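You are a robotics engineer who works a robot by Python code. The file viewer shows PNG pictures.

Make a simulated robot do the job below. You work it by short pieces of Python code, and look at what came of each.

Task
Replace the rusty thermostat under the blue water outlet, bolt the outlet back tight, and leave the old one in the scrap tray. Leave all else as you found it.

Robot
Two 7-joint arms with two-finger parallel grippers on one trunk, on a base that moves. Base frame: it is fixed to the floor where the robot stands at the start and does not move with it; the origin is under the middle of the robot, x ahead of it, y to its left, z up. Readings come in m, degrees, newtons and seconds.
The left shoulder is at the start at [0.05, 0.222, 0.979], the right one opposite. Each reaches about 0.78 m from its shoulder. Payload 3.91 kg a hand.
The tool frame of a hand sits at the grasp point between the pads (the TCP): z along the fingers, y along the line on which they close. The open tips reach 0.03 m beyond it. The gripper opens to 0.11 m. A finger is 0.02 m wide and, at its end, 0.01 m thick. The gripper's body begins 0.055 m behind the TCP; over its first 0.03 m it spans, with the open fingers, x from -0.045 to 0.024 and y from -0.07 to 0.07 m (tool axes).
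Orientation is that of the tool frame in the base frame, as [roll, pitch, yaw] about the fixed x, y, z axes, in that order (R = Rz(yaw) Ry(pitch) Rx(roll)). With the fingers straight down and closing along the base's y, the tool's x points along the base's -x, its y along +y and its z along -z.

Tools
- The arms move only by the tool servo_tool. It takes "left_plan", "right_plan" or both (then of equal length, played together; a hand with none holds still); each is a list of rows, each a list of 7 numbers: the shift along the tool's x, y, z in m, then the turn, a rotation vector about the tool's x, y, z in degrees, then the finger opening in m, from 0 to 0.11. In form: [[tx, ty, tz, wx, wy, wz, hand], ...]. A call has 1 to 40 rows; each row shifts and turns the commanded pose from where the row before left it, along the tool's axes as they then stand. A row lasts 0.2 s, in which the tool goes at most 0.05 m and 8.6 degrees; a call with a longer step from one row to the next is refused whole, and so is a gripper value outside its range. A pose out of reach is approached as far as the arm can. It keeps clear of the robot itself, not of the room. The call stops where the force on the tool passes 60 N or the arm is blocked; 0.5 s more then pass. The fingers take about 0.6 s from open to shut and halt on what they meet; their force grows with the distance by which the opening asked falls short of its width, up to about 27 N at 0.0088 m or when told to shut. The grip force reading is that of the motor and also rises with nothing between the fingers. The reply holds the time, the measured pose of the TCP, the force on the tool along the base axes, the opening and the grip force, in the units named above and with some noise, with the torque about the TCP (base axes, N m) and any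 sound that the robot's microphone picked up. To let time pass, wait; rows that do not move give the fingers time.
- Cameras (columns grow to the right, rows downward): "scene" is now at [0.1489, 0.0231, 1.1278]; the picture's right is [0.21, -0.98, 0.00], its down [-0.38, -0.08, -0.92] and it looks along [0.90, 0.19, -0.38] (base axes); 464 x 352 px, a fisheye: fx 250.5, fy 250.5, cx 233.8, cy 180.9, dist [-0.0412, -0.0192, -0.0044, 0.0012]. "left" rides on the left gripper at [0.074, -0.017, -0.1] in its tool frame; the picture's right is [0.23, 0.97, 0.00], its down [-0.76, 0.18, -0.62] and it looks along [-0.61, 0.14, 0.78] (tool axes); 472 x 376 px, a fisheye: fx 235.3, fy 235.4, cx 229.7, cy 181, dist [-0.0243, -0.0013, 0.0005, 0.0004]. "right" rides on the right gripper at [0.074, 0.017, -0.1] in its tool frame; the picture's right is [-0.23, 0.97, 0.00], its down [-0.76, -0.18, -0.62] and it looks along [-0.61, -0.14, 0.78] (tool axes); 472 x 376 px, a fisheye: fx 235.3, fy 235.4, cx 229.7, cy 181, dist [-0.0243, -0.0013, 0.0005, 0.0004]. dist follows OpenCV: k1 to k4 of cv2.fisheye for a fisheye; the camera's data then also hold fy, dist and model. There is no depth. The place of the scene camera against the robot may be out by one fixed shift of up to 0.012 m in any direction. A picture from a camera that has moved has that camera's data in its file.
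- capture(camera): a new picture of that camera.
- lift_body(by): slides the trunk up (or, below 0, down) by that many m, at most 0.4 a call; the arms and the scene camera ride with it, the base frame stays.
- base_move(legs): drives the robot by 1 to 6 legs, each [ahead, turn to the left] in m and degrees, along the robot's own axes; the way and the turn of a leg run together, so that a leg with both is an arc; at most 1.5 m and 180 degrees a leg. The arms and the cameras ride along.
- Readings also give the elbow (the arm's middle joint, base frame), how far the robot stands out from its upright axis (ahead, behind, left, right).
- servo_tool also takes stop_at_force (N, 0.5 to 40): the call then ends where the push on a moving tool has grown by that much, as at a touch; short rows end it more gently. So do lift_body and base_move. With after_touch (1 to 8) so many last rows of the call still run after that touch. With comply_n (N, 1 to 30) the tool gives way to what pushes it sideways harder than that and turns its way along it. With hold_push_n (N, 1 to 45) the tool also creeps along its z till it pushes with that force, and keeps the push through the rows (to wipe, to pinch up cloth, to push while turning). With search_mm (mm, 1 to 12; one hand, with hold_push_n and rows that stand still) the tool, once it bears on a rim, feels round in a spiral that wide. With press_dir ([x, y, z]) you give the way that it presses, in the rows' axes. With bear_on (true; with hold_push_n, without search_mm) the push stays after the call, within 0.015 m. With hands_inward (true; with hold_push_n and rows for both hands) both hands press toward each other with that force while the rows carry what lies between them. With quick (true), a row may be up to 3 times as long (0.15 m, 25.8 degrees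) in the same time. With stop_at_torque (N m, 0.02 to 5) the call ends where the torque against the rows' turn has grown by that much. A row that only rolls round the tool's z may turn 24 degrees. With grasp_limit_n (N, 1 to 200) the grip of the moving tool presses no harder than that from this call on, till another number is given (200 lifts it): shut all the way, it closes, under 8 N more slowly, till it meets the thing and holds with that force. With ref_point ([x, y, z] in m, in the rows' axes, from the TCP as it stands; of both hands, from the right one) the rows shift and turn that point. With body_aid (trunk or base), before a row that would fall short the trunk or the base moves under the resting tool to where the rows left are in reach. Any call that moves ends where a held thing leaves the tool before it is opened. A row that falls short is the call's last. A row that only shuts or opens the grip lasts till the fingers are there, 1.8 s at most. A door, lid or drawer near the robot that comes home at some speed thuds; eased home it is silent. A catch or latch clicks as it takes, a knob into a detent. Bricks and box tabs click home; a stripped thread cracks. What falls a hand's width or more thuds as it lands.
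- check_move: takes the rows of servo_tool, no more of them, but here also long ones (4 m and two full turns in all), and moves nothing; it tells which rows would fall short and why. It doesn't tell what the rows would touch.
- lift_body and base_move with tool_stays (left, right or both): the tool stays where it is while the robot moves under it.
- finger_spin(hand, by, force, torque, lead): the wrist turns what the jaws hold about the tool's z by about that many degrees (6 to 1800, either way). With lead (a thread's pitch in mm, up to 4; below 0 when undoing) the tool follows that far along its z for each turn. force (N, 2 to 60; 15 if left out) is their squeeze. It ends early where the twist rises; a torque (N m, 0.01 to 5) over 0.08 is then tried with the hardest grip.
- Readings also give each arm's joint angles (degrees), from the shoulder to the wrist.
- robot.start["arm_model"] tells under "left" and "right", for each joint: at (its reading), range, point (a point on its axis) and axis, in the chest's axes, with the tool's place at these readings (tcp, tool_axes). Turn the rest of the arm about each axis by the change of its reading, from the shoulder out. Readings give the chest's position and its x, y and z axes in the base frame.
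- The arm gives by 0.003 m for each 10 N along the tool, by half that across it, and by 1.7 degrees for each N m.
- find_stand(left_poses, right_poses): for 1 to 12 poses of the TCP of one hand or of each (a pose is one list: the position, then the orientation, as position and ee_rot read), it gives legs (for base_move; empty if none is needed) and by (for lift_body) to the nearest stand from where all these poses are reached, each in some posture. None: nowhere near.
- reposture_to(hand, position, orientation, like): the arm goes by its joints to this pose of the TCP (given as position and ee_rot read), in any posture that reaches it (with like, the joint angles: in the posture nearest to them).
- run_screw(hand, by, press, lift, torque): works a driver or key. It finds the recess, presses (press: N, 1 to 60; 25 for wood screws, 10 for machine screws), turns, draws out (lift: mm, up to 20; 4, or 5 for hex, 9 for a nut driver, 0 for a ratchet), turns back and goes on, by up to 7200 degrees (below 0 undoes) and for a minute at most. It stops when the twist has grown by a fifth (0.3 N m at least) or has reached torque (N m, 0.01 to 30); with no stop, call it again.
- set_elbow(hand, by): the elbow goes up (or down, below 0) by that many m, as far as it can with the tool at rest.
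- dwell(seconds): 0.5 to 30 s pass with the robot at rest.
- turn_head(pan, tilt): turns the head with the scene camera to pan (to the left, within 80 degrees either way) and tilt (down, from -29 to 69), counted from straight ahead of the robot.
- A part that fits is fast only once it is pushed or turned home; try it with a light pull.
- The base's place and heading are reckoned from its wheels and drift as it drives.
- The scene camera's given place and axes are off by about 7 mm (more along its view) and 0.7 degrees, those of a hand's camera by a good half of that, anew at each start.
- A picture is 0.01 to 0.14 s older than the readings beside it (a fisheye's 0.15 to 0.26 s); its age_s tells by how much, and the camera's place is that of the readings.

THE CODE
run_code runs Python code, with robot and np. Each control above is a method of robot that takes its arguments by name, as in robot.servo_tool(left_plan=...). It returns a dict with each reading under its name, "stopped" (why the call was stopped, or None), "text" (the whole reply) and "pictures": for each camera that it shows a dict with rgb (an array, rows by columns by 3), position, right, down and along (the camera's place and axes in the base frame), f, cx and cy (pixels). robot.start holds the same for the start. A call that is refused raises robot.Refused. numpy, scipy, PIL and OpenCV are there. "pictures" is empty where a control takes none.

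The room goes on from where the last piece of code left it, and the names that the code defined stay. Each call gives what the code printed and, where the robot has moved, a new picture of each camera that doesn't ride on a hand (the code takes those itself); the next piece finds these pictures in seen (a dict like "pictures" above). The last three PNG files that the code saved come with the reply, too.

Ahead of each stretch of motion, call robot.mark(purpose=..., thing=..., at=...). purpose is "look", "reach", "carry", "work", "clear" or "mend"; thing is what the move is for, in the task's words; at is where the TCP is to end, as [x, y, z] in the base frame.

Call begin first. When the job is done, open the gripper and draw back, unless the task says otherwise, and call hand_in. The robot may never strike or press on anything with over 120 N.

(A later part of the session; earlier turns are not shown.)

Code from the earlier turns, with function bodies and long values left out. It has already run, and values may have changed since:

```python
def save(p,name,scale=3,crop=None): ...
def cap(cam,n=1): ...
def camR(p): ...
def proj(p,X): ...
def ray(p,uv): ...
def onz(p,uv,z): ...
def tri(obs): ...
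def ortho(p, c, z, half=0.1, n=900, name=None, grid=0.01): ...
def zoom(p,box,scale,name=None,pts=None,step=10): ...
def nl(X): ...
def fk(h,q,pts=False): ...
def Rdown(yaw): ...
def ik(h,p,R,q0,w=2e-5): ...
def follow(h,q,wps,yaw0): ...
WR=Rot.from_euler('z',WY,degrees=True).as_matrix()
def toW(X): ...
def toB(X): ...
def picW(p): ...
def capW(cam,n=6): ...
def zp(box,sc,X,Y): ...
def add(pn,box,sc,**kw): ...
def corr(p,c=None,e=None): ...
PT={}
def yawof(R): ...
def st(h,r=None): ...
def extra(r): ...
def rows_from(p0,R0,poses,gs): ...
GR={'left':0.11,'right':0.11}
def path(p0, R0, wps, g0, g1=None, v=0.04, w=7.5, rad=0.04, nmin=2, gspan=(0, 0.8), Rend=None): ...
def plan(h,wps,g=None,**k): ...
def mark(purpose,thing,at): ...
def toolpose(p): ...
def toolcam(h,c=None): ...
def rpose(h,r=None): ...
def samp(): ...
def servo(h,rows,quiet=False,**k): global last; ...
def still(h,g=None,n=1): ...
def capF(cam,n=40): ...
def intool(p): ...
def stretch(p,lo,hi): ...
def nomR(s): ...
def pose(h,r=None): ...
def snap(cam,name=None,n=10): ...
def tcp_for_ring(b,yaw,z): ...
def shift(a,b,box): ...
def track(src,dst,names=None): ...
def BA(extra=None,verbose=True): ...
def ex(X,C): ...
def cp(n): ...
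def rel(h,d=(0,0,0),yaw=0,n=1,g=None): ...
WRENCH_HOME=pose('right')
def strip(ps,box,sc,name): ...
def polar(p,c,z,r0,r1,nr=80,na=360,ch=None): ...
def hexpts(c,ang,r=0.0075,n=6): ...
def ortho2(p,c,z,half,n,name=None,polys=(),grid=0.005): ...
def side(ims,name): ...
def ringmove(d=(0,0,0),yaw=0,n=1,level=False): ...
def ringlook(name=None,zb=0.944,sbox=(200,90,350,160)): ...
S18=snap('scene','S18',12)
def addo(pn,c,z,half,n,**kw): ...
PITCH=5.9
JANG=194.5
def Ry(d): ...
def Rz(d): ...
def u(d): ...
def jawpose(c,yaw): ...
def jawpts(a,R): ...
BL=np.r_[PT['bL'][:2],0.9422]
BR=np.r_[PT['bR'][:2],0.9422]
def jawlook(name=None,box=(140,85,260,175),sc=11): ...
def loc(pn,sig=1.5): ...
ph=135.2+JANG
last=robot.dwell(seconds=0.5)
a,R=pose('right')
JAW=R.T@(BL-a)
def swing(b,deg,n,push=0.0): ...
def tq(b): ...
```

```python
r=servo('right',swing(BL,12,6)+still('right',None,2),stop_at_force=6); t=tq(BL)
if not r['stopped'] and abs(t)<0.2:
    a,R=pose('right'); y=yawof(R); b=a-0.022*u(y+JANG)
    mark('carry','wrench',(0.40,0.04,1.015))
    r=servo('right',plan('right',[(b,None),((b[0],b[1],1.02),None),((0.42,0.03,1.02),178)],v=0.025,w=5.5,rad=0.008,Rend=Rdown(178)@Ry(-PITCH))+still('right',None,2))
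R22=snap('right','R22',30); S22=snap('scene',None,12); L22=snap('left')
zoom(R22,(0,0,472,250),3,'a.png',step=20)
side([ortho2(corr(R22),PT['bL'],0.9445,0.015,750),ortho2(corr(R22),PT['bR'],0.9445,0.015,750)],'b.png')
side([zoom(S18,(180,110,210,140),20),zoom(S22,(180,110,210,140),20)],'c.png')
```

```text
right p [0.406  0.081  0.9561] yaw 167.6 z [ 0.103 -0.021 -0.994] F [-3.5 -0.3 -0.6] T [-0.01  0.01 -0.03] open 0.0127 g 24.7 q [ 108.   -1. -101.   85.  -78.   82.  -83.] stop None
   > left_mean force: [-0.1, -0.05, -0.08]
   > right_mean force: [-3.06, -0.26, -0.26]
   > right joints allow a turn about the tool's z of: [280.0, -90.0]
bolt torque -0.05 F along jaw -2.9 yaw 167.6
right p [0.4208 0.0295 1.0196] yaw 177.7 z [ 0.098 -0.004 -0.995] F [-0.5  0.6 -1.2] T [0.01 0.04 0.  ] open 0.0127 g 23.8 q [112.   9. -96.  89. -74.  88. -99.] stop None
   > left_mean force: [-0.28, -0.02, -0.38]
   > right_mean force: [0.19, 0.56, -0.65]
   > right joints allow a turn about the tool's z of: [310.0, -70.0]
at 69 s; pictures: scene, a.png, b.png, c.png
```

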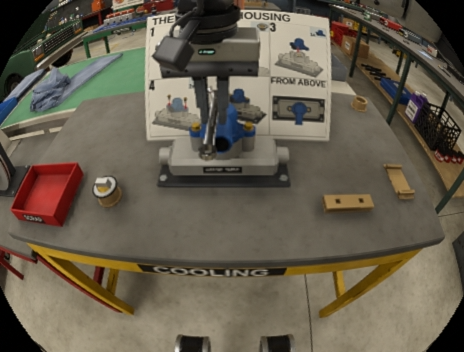

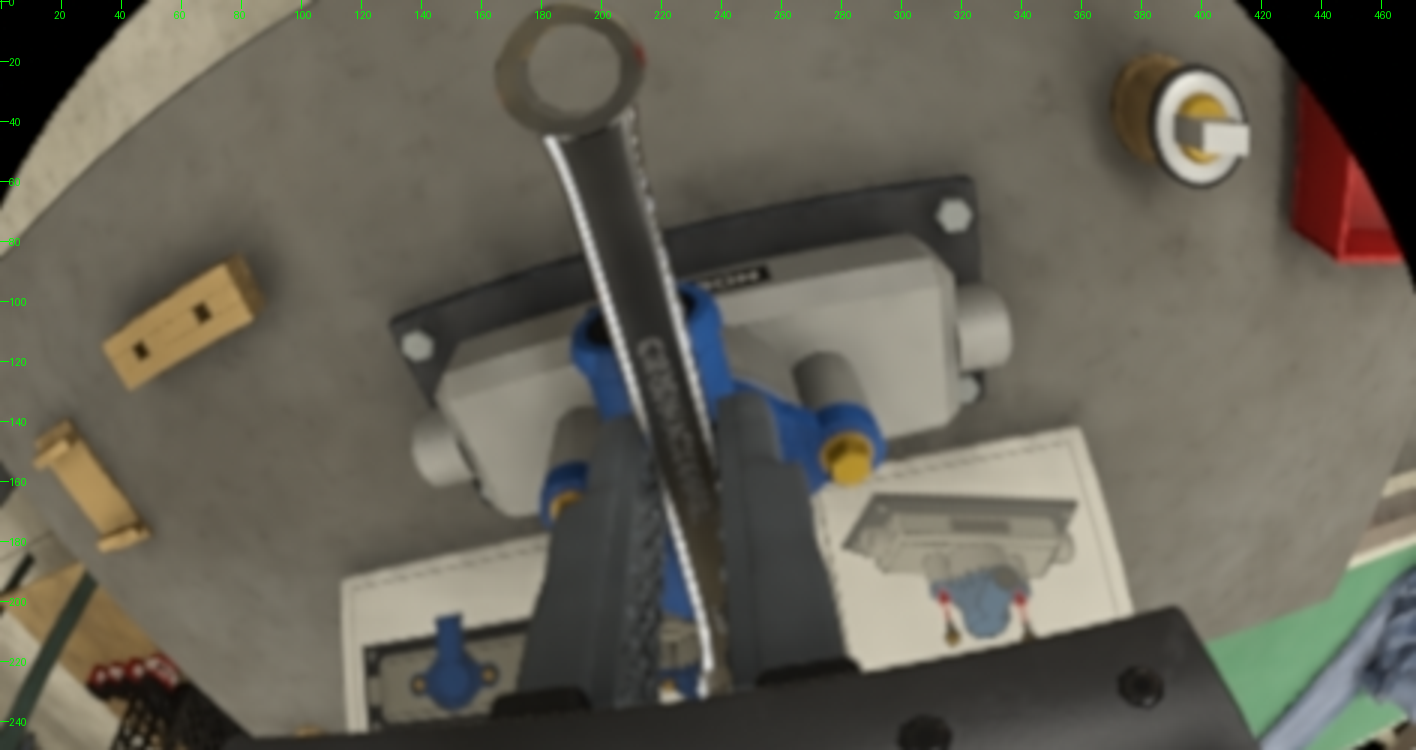

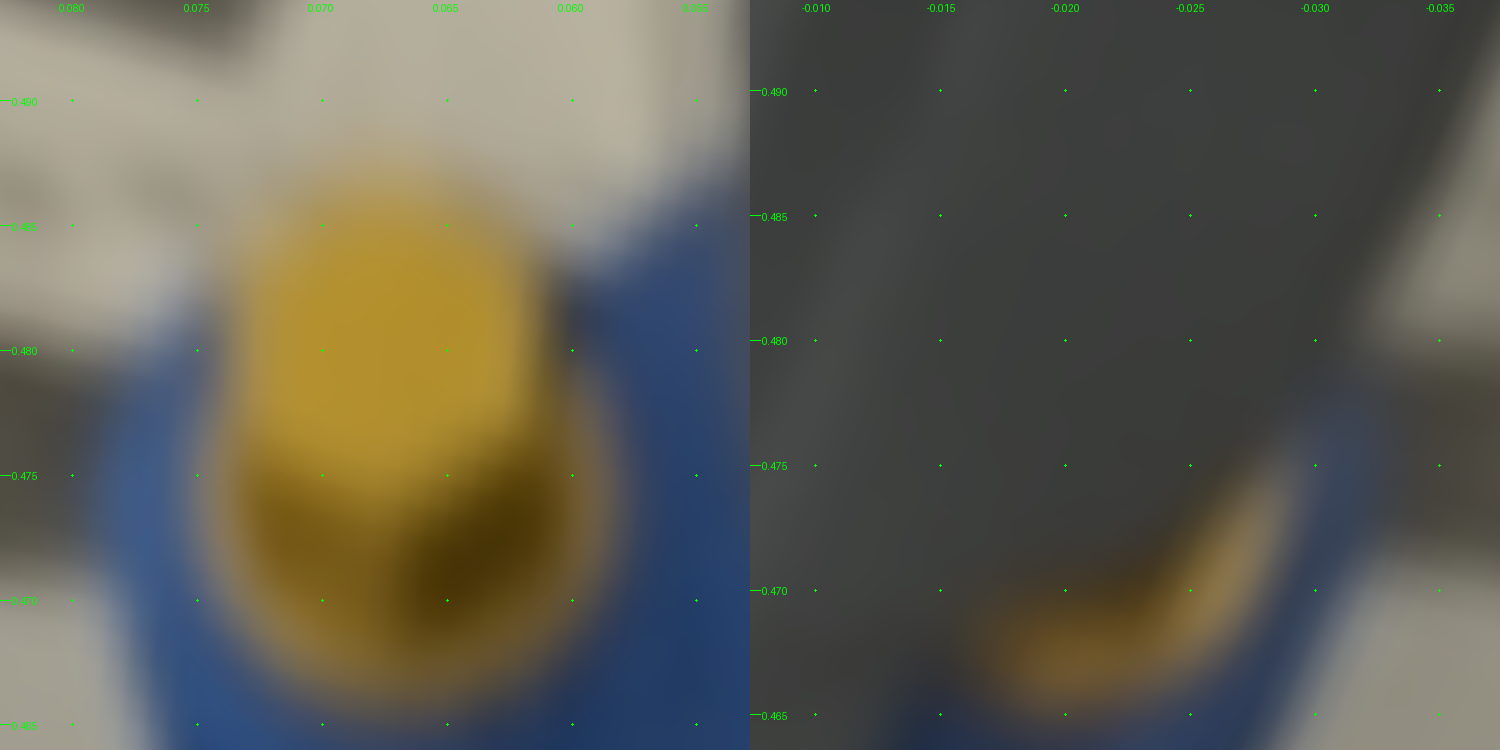

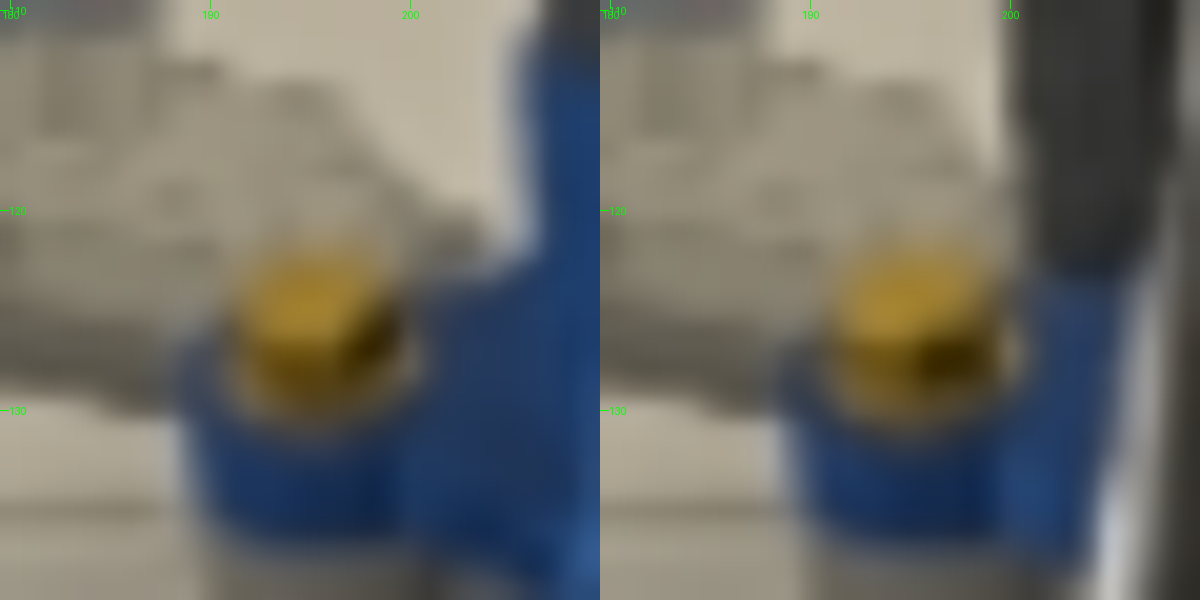

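```python
add('R22',(0,0),3,pFR=(417,346),pFL=(954,215),h1=(202,313),h2=(141,350),postR=(341,580),postL=(1081,426),th=(1198,126),br=(1226,138))
addo('R22',PT['bL'],0.9445,0.015,750,bL=(385,345))
yw=194.8; ph=yw+JANG; tg,Rt=jawpose(BR-0.02*u(ph),yw); print(tg)
mark('carry','wrench',tg)
r=servo('right',plan('right',[((tg[0],tg[1],1.02),yw),(tg,yw)],v=0.025,w=5.5,rad=0.02,Rend=Rt)+still('right',None,1))
a,R=pose('right'); j=a+R@JAW; e=BR-j; print('jaw',j,'along',e@u(ph),'lat',e@u(ph+90),'z',e[2])
mark('work','right bolt of the outlet',jawpose(BR,yw)[0])
r=servo('right',rel('right',0.003*u(ph)+0.6*(e@u(ph+90))*u(ph+90)+[0,0,0.6*e[2]],n=2)+rel('right',0.021*u(ph),n=14),stop_at_force=4)
R23,S23=jawlook('R23',(215,95,305,175),13)
L23=snap('left'); side([zoom(R23,(120,100,340,260),4),zoom(L23,(40,70,140,170),7)],'c.png')
```

```text
[ 0.3904 -0.0537  0.9561]
right p [ 0.3896 -0.0541  0.9577] yaw -165.3 z [ 0.101  0.024 -0.995] F [ 0.4  0.6 -0.7] T [0.04 0.02 0.  ] open 0.0127 g 24.4 q [ 106.   27.  -99.  111.  -82.   82. -112.] stop None
   > right joints allow a turn about the tool's z of: [310.0, -60.0]
jaw [ 0.4605 -0.0327  0.9438] along 0.020887385287172107 lat 0.0001677599868928572 z -0.0016236831069245117
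right p [ 0.4073 -0.0446  0.9571] yaw -165.3 z [ 0.1    0.023 -0.995] F [-1.5  0.  -0.1] T [-0.03  0.02 -0.02] open 0.0127 g 24.2 q [ 106.   24.  -99.  106.  -82.   82. -114.] stop stopped in row 16 (right hand): the force on the tool changed by as much as was asked; the commanded pose now lies on the row's line, as far along as the tool got
   > right joints allow a turn about the tool's z of: [290.0, -50.0]
   > stopped in row 16 (right hand): the force on the tool changed by as much as was asked; the commanded pose now lies on the row's line, as far along as the tool got
jaw [ 0.4782 -0.0232  0.9432] yaw -165.3
at 75 s; pictures: scene, a.png, c.png
```

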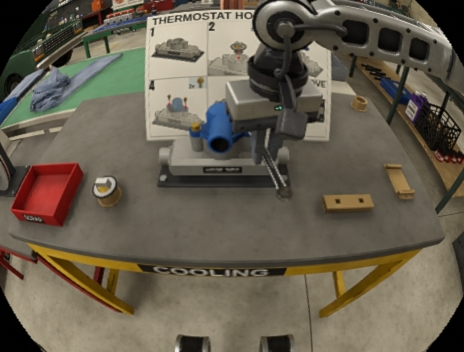

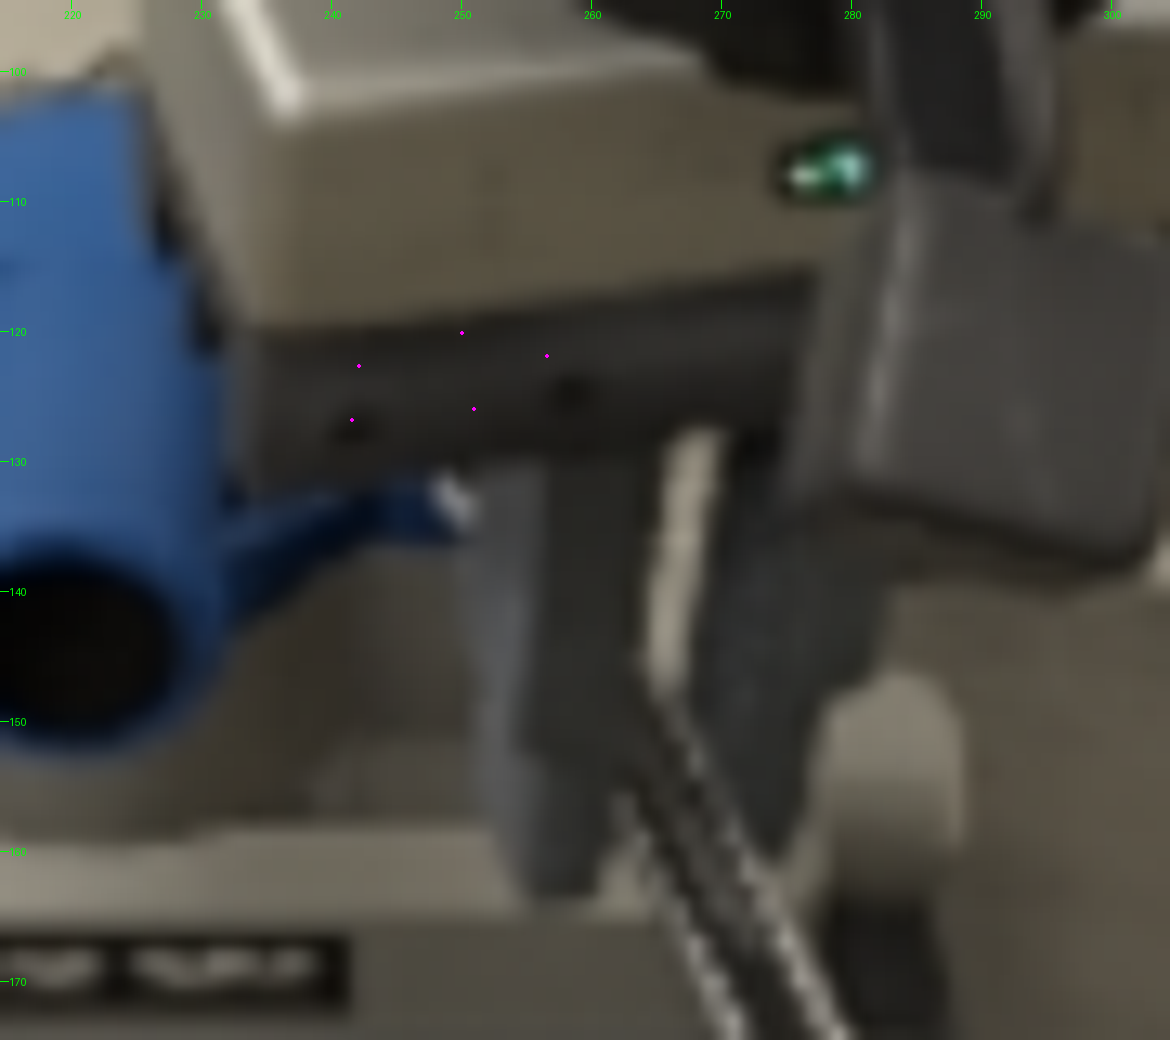

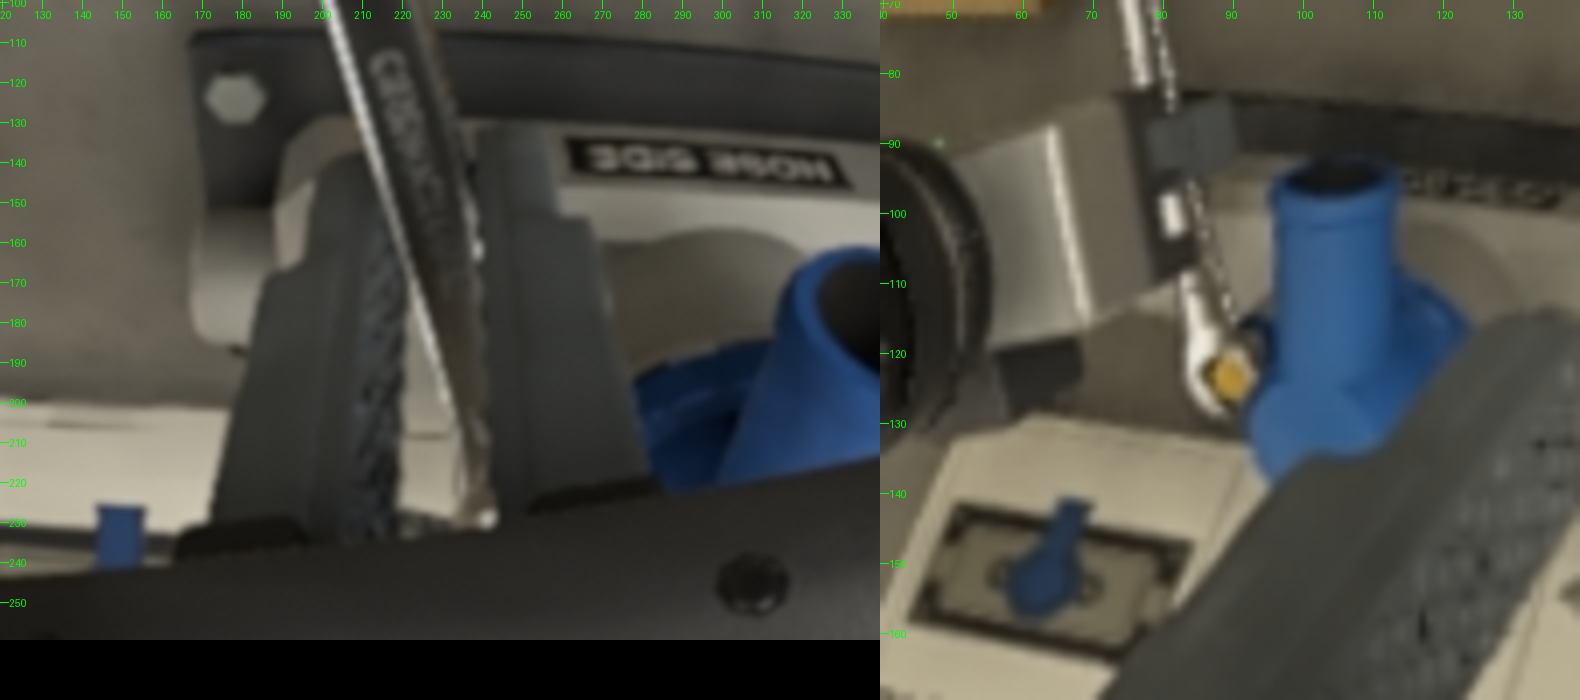

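```python
a,R=pose('right'); Bc=a+R@JAW
mark('work','right bolt of the outlet',jawpose(BR,226)[0])
y0=yawof(R)
for i in range(6):
    a,R=pose('right'); Bc=a+R@JAW
    r=servo('right',swing(Bc,1.7,1,0.0002 if i==0 else 0),quiet=True); t=tq(Bc); print('   ',r['right_opening'],r['right_wrist_torque'],[l for l in r['text'].split('\n') if 'heard' in l])
    if abs(t)>2.5 or r['stopped']: break
```

```text
bolt torque -0.05 F along jaw -1.8 yaw -163.8
    0.0127 [-0.07, 0.05, -0.07] []
bolt torque -0.11 F along jaw -2.8 yaw -162.0
    0.0127 [0.02, 0.07, -0.11] []
bolt torque -0.06 F along jaw -4.5 yaw -160.3
    0.0127 [0.03, 0.05, -0.13] []
bolt torque -0.03 F along jaw -3.5 yaw -158.5
    0.0127 [-0.04, 0.14, -0.09] []
bolt torque -0.11 F along jaw -3.4 yaw -156.7
    0.0127 [-0.05, 0.07, -0.06] []
bolt torque -0.06 F along jaw -2.5 yaw -155.3
    0.0127 [-0.03, 0.0, -0.09] []
at 79 s; pictures: scene
```

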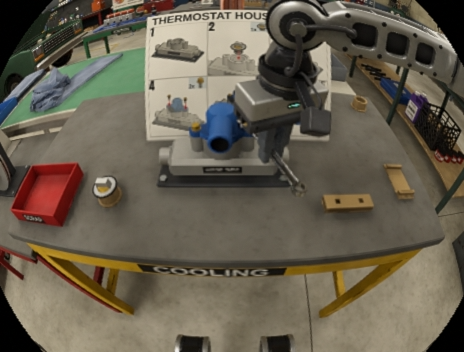

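```python
a,R=pose('right'); Bc=a+R@JAW
r=servo('right',swing(Bc,20,6),stop_at_force=3); tq(Bc)
L24=snap('left'); side([zoom(L23,(60,90,120,150),10),zoom(L24,(60,90,120,150),10)],'c.png')
```

```text
right p [ 0.4268 -0.0774  0.9569] yaw -135.2 z [ 0.077  0.072 -0.994] F [-0.2 -0.3 -1.7] T [-0.05  0.01 -0.09] open 0.0127 g 24.2 q [ 103.   31.  -96.  105.  -82.   82. -152.] stop None
   > right joints allow a turn about the tool's z of: [350.0, -20.0]
bolt torque -0.09 F along jaw -0.4 yaw -135.2
at 80 s; pictures: scene, c.png
```

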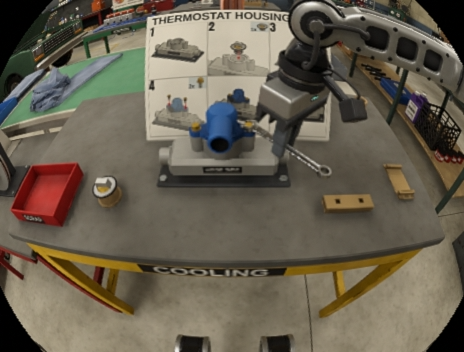

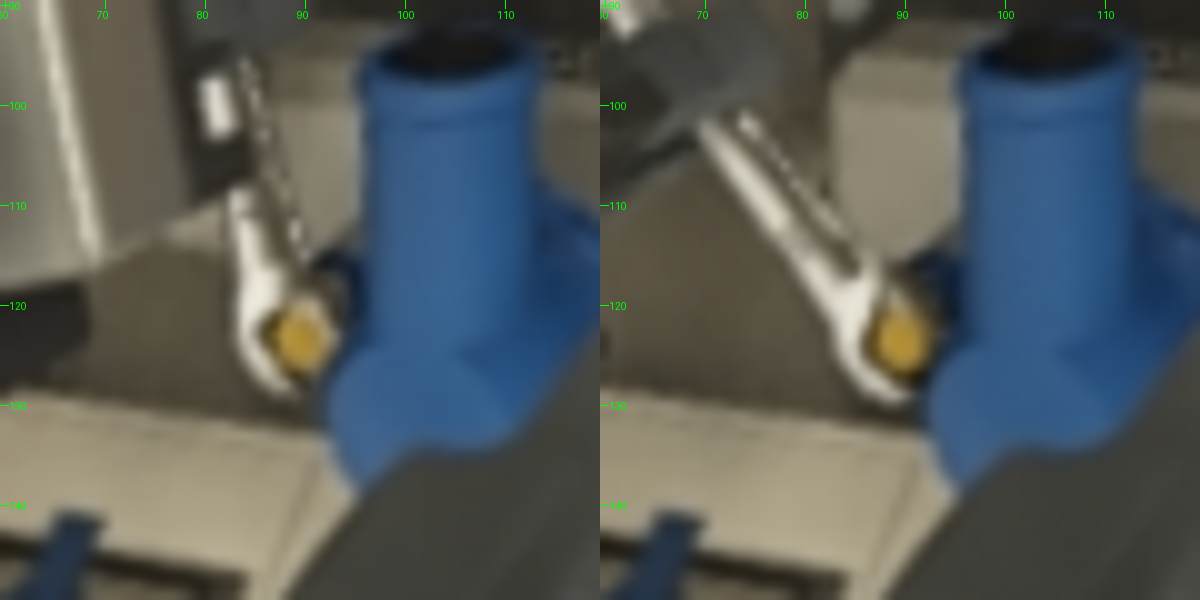

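```python
PITCH=5.2
a,R=pose('right'); y=yawof(R); b=a-0.03*u(y+JANG)
H=WRENCH_HOME[0]+[-0.0015,0,0]; print(H)
mark('carry','wrench',H)
r=servo('right',plan('right',[(b,None),((H[0],H[1]+0.02,0.93),179.3),(H+[0,0,0.02],179.3),(H+[0,0,0.006],179.3)],v=0.028,w=5.5,rad=0.02,Rend=Rdown(179.3)@Ry(-PITCH)))
r=servo('right',rel('right',(0,0,-0.009),n=7),stop_at_force=2)
R25=snap('right',None,4); S25=snap('scene',None,4)
side([zoom(R25,(130,0,330,220),4),zoom(S25,(354,110,444,220),8)],'a.png')
```

```text
[ 0.4374 -0.3678  0.8742]
right p [ 0.4417 -0.3669  0.8802] yaw 179.7 z [ 0.086  0.    -0.996] F [ 0.3 -0.5 -0.2] T [-0.03 -0.01  0.  ] open 0.0127 g 24.1 q [  97.   70. -104.  101.  -92.   78. -148.] stop None
   > right joints allow a turn about the tool's z of: [320.0, -20.0]
right p [ 0.4417 -0.3667  0.8745] yaw 179.8 z [ 0.086  0.001 -0.996] F [ 0.2 -0.3 -0.9] T [-0.01 -0.02  0.01] open 0.0127 g 24.3 q [  96.   70. -104.  101.  -92.   77. -148.] stop stopped in row 7 (right hand): the force on the tool changed by as much as was asked; the commanded pose now lies on the row's line, as far along as the tool got
   > right joints allow a turn about the tool's z of: [320.0, -20.0]
   > stopped in row 7 (right hand): the force on the tool changed by as much as was asked; the commanded pose now lies on the row's line, as far along as the tool got
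at 85 s; pictures: scene, a.png
```

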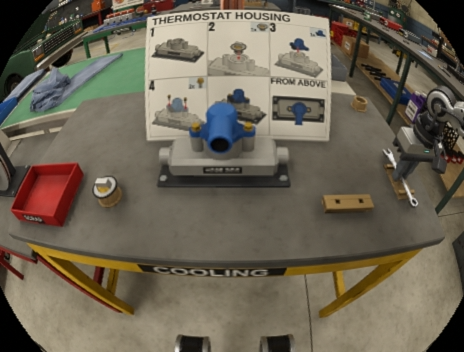

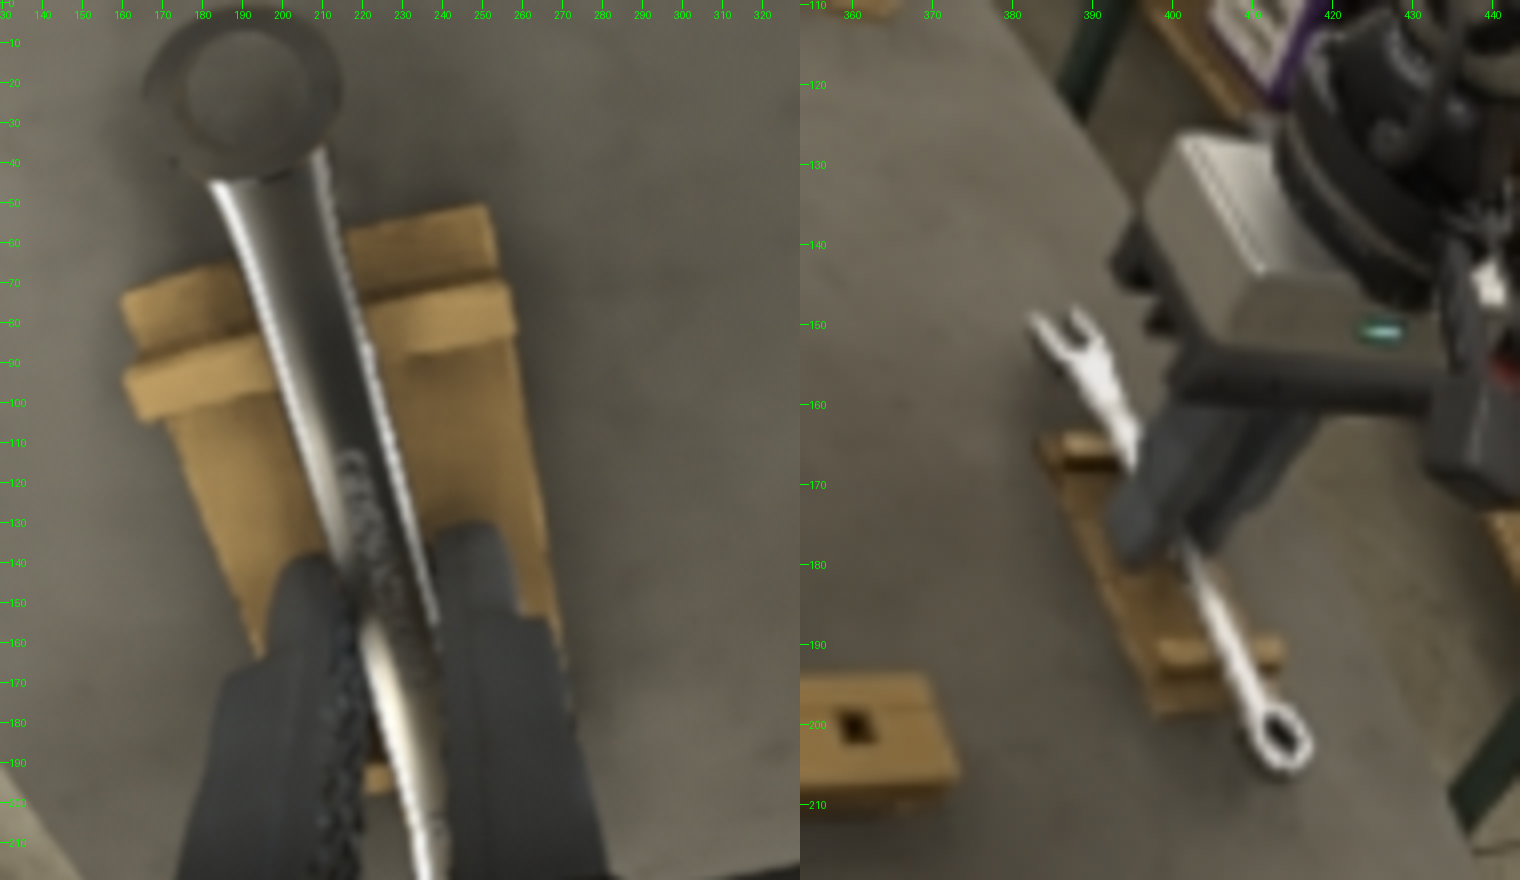

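```python
mark('clear','wrench',(0.44,-0.367,0.93))
r=servo('right',still('right',0.023),quiet=True)
a,R=pose('right'); tg=np.r_[PT['bR'][:2],0.983]
mark('reach','right bolt of the outlet',np.r_[PT['bR'][:2],0.969])
r=servo('right',plan('right',[((a[0]-0.003,a[1],0.94),None),((0.47,-0.12,1.005),85),(tg+[0,0,0.022],57),(tg,57)],v=0.035,w=7.5,rad=0.03)+still('right',None,2))
def griplook(h,c,z,name=None,half=0.02,sbox=None,n=20):
    p=snap(h,name,n); a,R=p['tool']; t=a+R[:,2]*(z-a[2])/R[2,2]; y=yawof(R); print('axis at z',t,'yaw %.1f'%y)
    s=snap('scene',None,8); uv=proj(corr(s),c)[0].astype(int); sbox=sbox or (uv[0]-35,uv[1]-45,uv[0]+35,uv[1]+30)
    side([ortho2(corr(p),t,z,half,750,polys=[hexpts(t,y,0.0072),[t[:2]]]),zoom(s,sbox,10)],'a.png')
    zoom(p,(130,60,330,220),6,'b.png'); return p,s
R26,S26=griplook('right',PT['bR'],0.945,'R26')
```

```text
right p [ 0.479  -0.0217  0.9823] yaw 56.9 z [-0.003 -0.004 -1.   ] F [ 0.1 -0.1 -0.4] T [-0.01  0.01 -0.03] open 0.0226 g 0.1 q [106.  13. -99.  78. -74.  88.   7.] stop None
   > left_mean force: [0.54, 0.34, 0.28]
   > right_mean force: [-0.19, 0.06, -0.22]
   > right joints allow a turn about the tool's z of: [190.0, -180.0]
axis at z [ 0.4788 -0.0218  0.945 ] yaw 56.9
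at 91 s; pictures: scene, a.png, b.png
```

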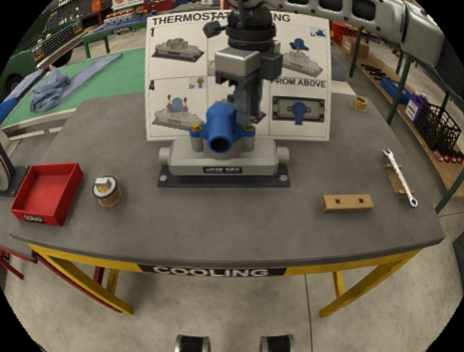

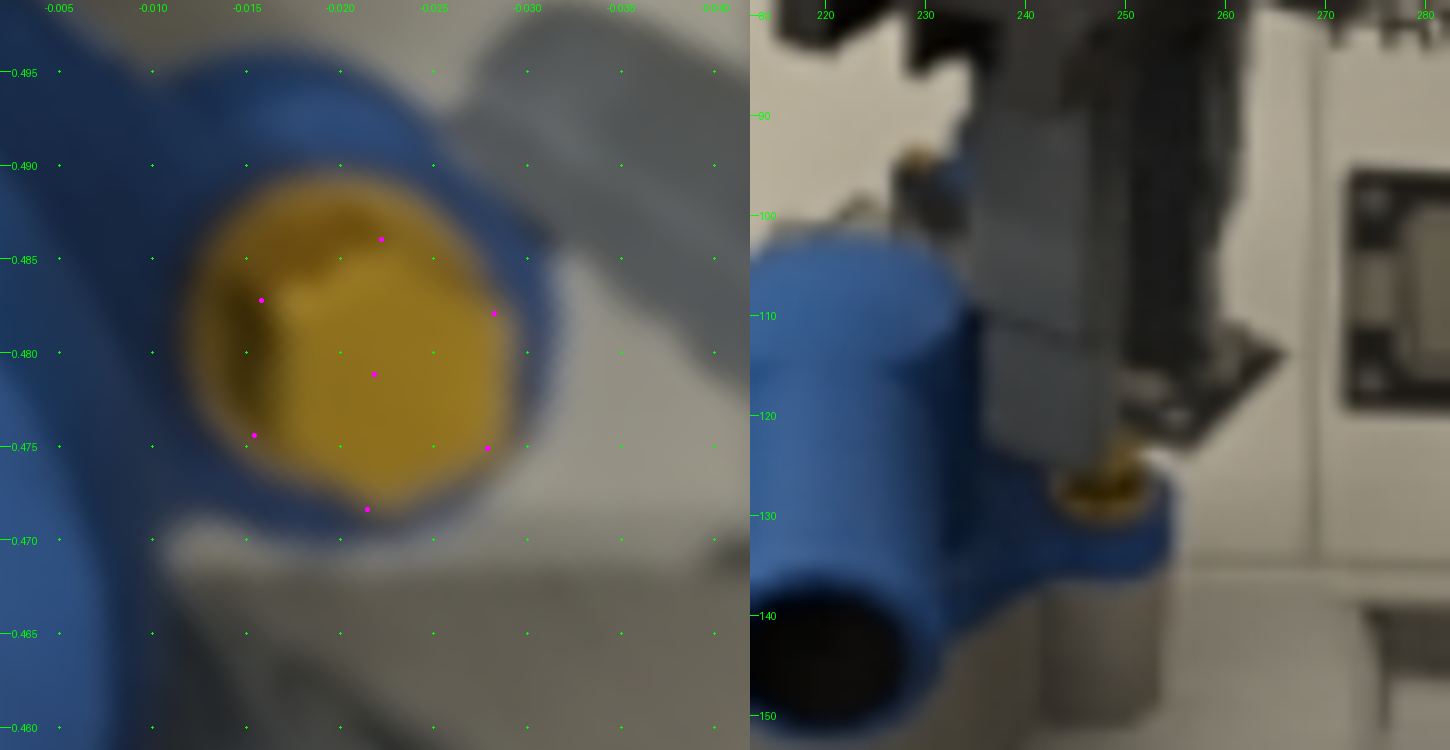

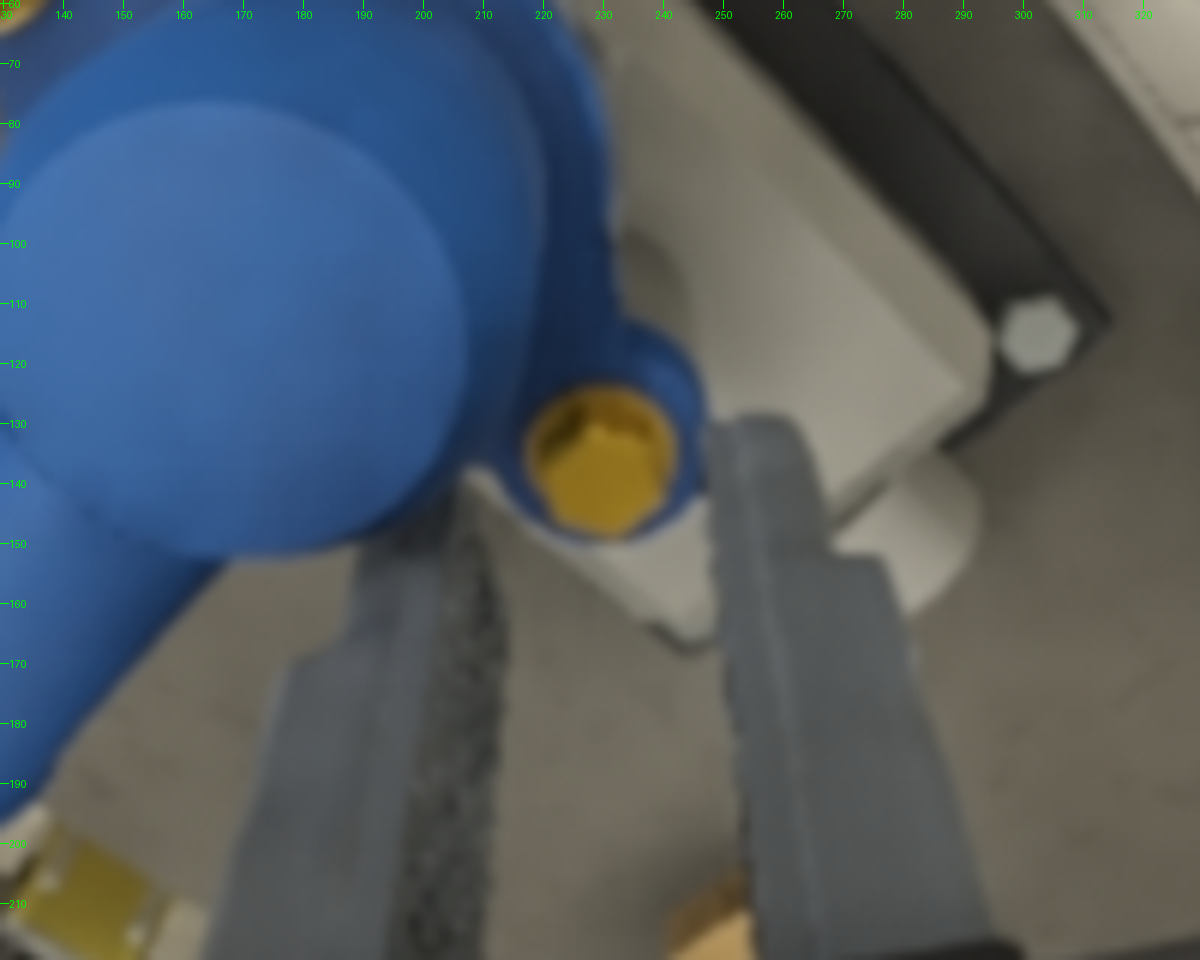

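```python
r=servo('right',rel('right',(-0.0003,-0.0007,-0.008),yaw=2,n=3,g=0.0195)+rel('right',(0,0,-0.011),n=9,g=0.0195),stop_at_force=3)
last=robot.dwell(seconds=0.5); st('right')
R27,S27=griplook('right',PT['bR'],0.945,'R27')
```

```text
right p [ 0.4787 -0.022   0.964 ] yaw 58.9 z [-0.002 -0.003 -1.   ] F [0.2 0.2 1.9] T [-0.02 -0.   -0.01] open 0.0196 g 0.1 q [ 104.   13. -100.   79.  -76.   87.    5.] stop None
   > right joints allow a turn about the tool's z of: [190.0, -170.0]
right p [ 0.4788 -0.022   0.964 ] yaw 58.9 z [-0.002 -0.003 -1.   ] F [-0.6 -0.4  1.5] T [ 0.01 -0.03 -0.01] open 0.0196 g 0.0 q [ 104.   13. -100.   79.  -75.   87.    5.] stop None
axis at z [ 0.4787 -0.022   0.945 ] yaw 58.9
at 94 s; pictures: scene, a.png, b.png
```

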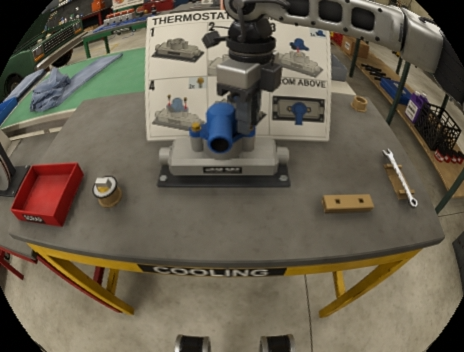

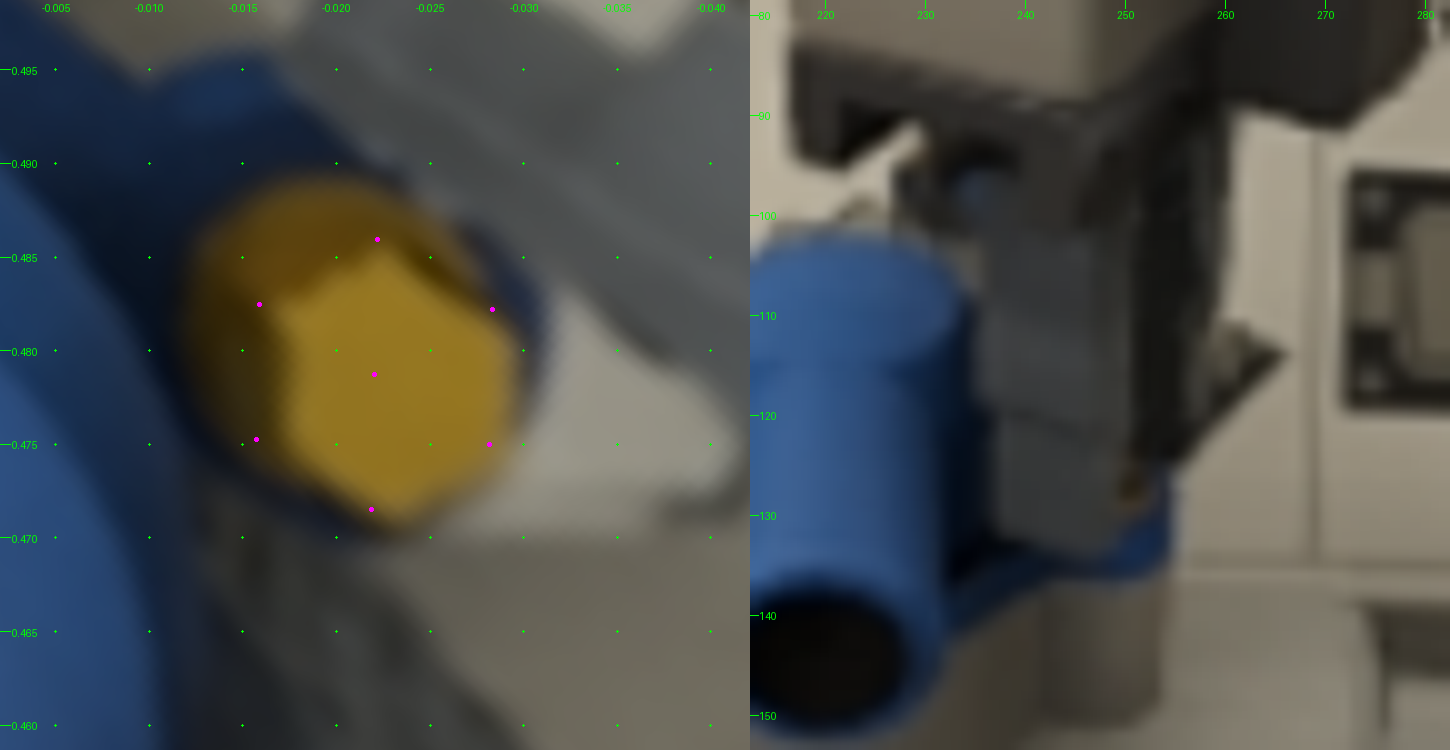

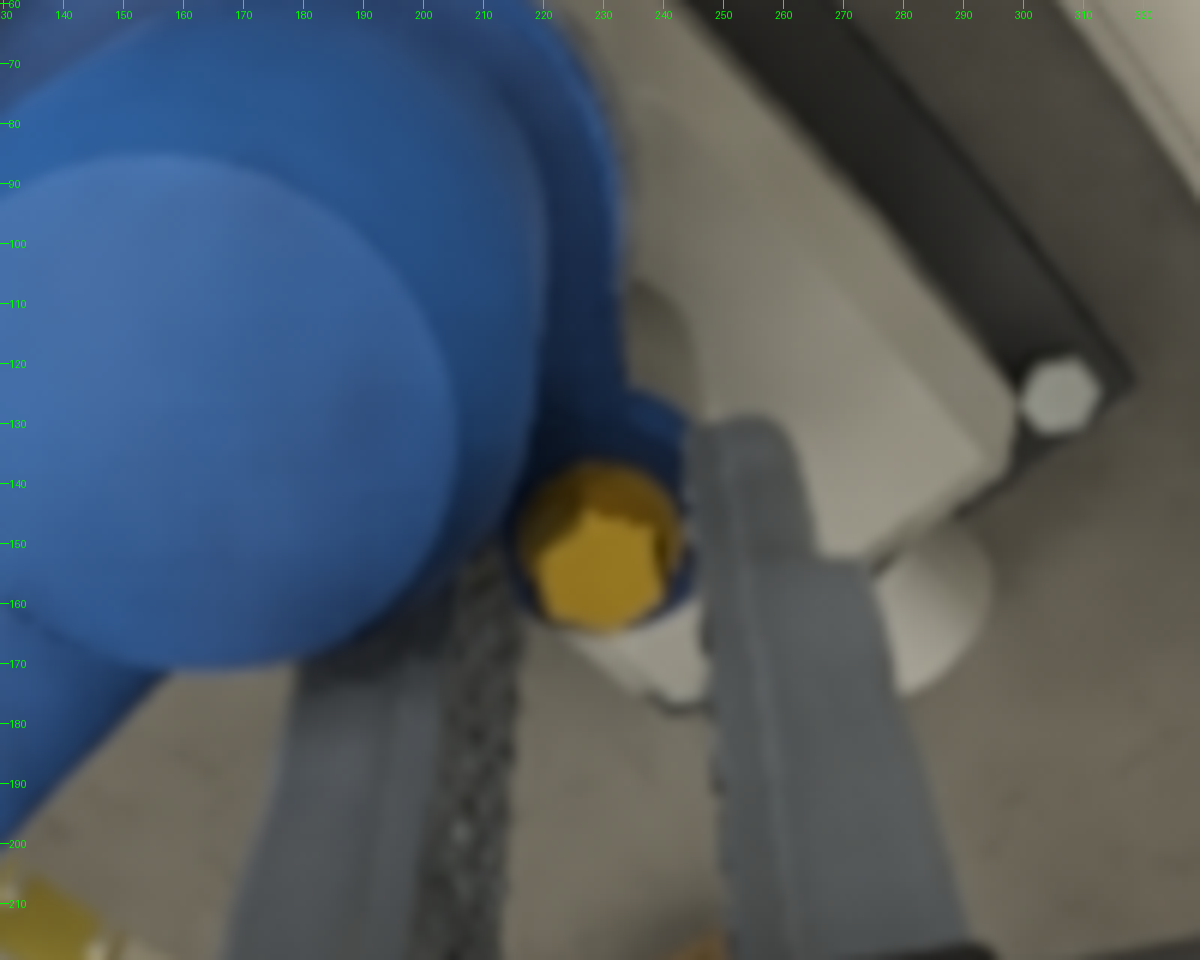

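```python
mark('work','right bolt of the outlet',np.r_[PT['bR'][:2],0.972])
r=servo('right',rel('right',(-0.0002,-0.0008,0.0032),n=1)+still('right',0.0,2),grasp_limit_n=16)
def roll(deg,g,dz=0.0,n=3): return [[0,0,-dz/n,0,0,-deg/n,g] for i in range(n)]   # deg>0: anticlockwise from above
r=servo('right',roll(60,0.0,0.0002))
R28,S28=griplook('right',PT['bR'],0.945,n=8)
```

```text
right p [ 0.4782 -0.0226  0.9668] yaw 59.0 z [-0.003 -0.001 -1.   ] F [-3.4  1.1 -0.3] T [0.   0.01 0.01] open 0.0121 g 15.9 q [ 105.   14. -100.   79.  -74.   86.    5.] stop None
   > left_mean force: [-0.17, 0.24, 0.16]
   > right_mean force: [-1.17, -0.12, 0.13]
   > right joints allow a turn about the tool's z of: [190.0, -170.0]
right p [ 0.4777 -0.0225  0.9667] yaw 119.0 z [ 0.    -0.005 -1.   ] F [-0.6 -2.7  0.2] T [-0.04 -0.02  0.02] open 0.0121 g 15.0 q [102.  14. -96.  79. -78.  90. -54.] stop None
   > right joints allow a turn about the tool's z of: [250.0, -110.0]
axis at z [ 0.4777 -0.0226  0.945 ] yaw 119.0
at 96 s; pictures: scene, a.png, b.png
```

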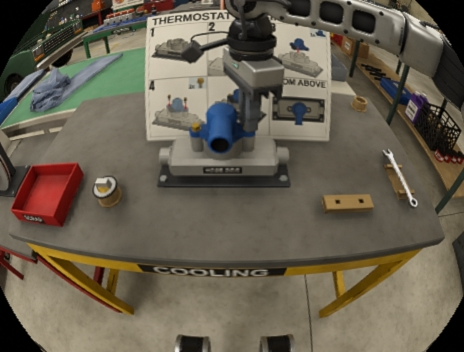

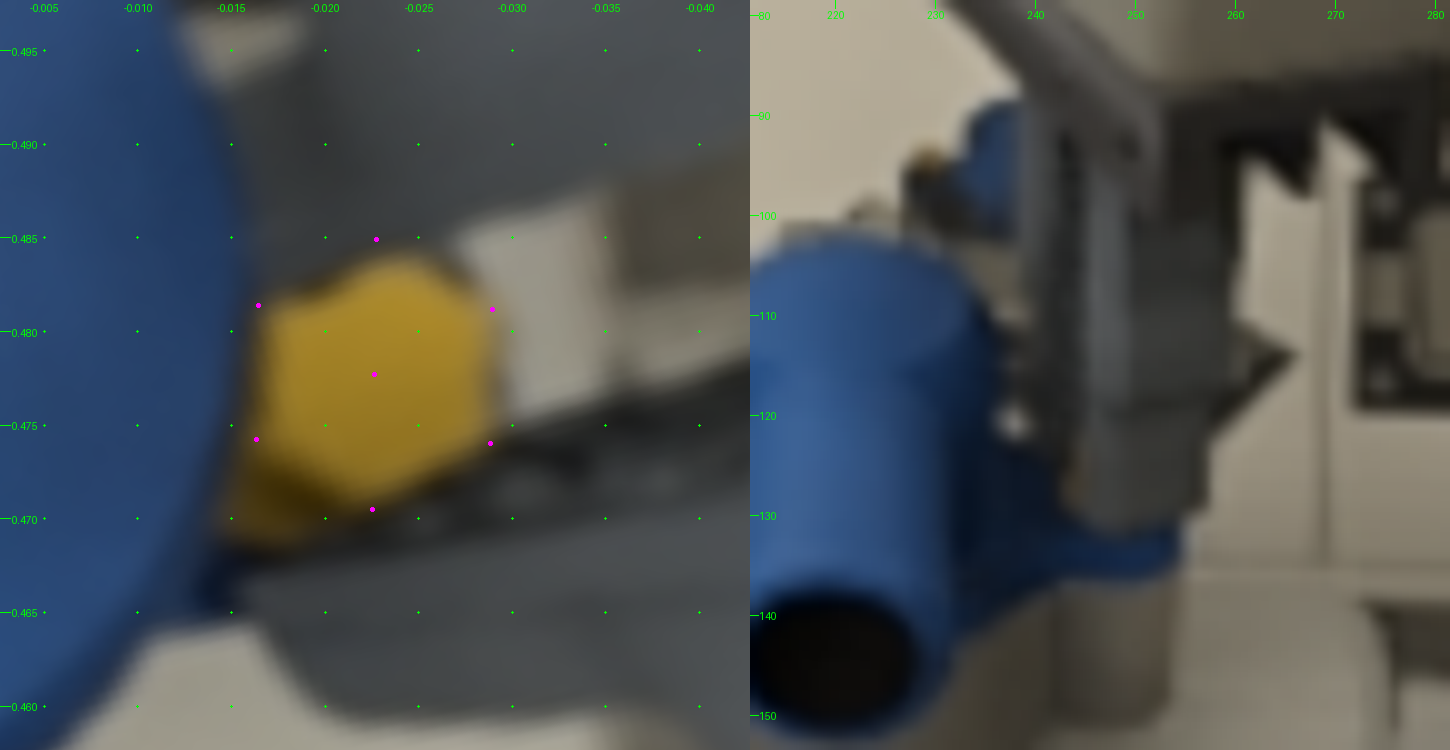

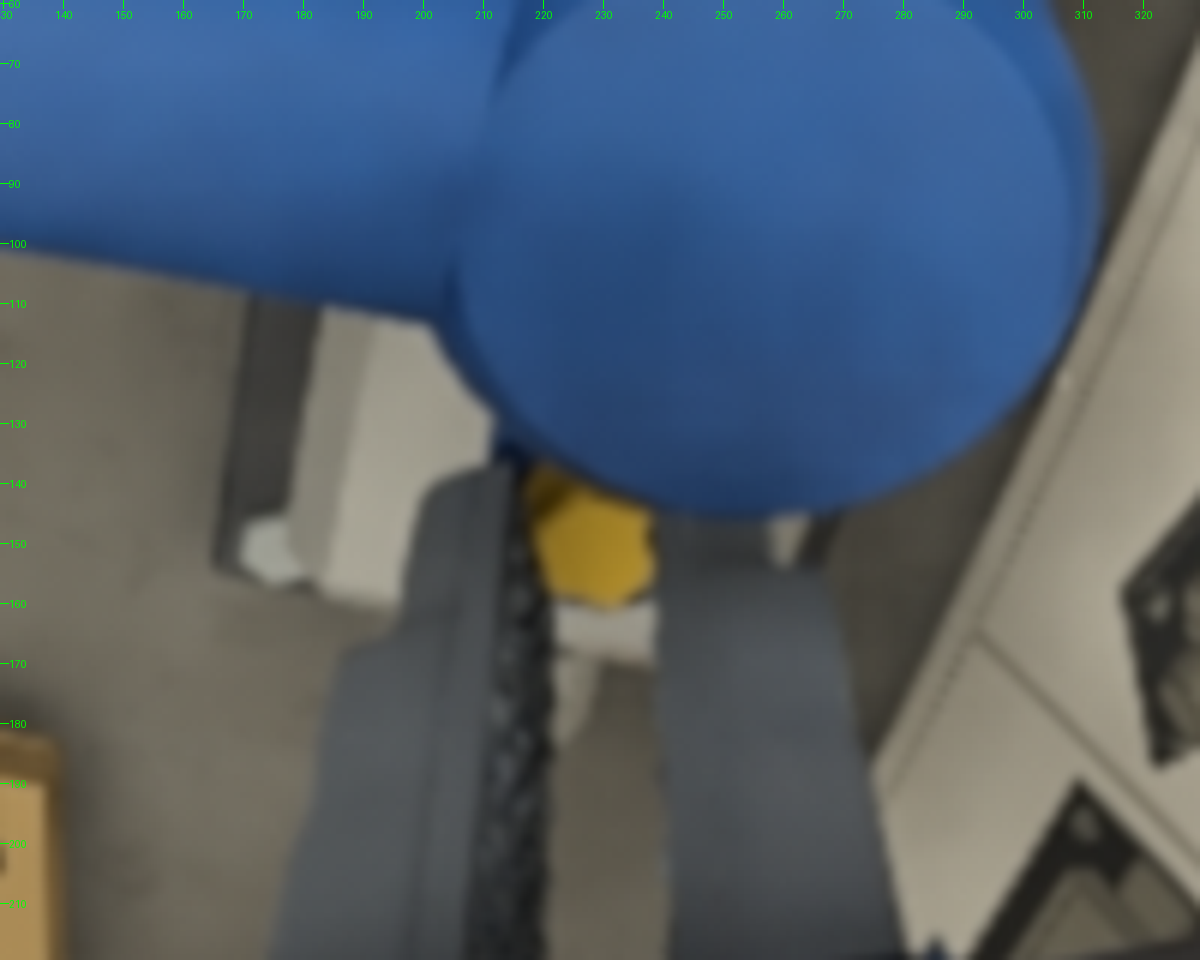

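```python
GO,GC=0.0185,0.007
def strokes(n,sg=1,lead=0.00125):
    rows=[]
    for i in range(n): rows+=still('right',GO)+roll(-60*sg,GO)+still('right',GC)+roll(60*sg,GC,sg*lead/6)
    return rows
def pull(d=0.004,f=3.5):
    z0=pose('right')[0][2]; r=servo('right',rel('right',(0,0,d),n=int(round(d/0.001))),stop_at_force=f,quiet=True); z1=pose('right')[0][2]
    print('pull z %.4f -> %.4f'%(z0,z1),r['right_opening'],r['right_contact_force'],r['stopped']); return r['stopped'] is None
r=servo('right',strokes(5),grasp_limit_n=200)
r=servo('right',strokes(5))
R29,S29=griplook('right',PT['bR'],0.947,n=8)
L29=snap('left'); zoom(L29,(60,90,120,150),12,'c.png')
```

```text
right p [ 0.4792 -0.0234  0.9694] yaw 119.2 z [-0.004 -0.003 -1.   ] F [0.1 1.5 0.9] T [ 0.07 -0.02 -0.06] open 0.0121 g 16.2 q [102.  14. -95.  79. -78.  90. -55.] stop None
   > right joints allow a turn about the tool's z of: [250.0, -110.0]
right p [ 0.4789 -0.0235  0.9692] yaw 119.0 z [ 0.003 -0.002 -1.   ] F [2.9 0.2 0. ] T [ 0.03 -0.03  0.01] open 0.0121 g 16.1 q [102.  14. -95.  79. -78.  90. -54.] stop None
   > right joints allow a turn about the tool's z of: [250.0, -110.0]
axis at z [ 0.4789 -0.0236  0.947 ] yaw 119.0
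at 121 s; pictures: scene, a.png, b.png, c.png
```

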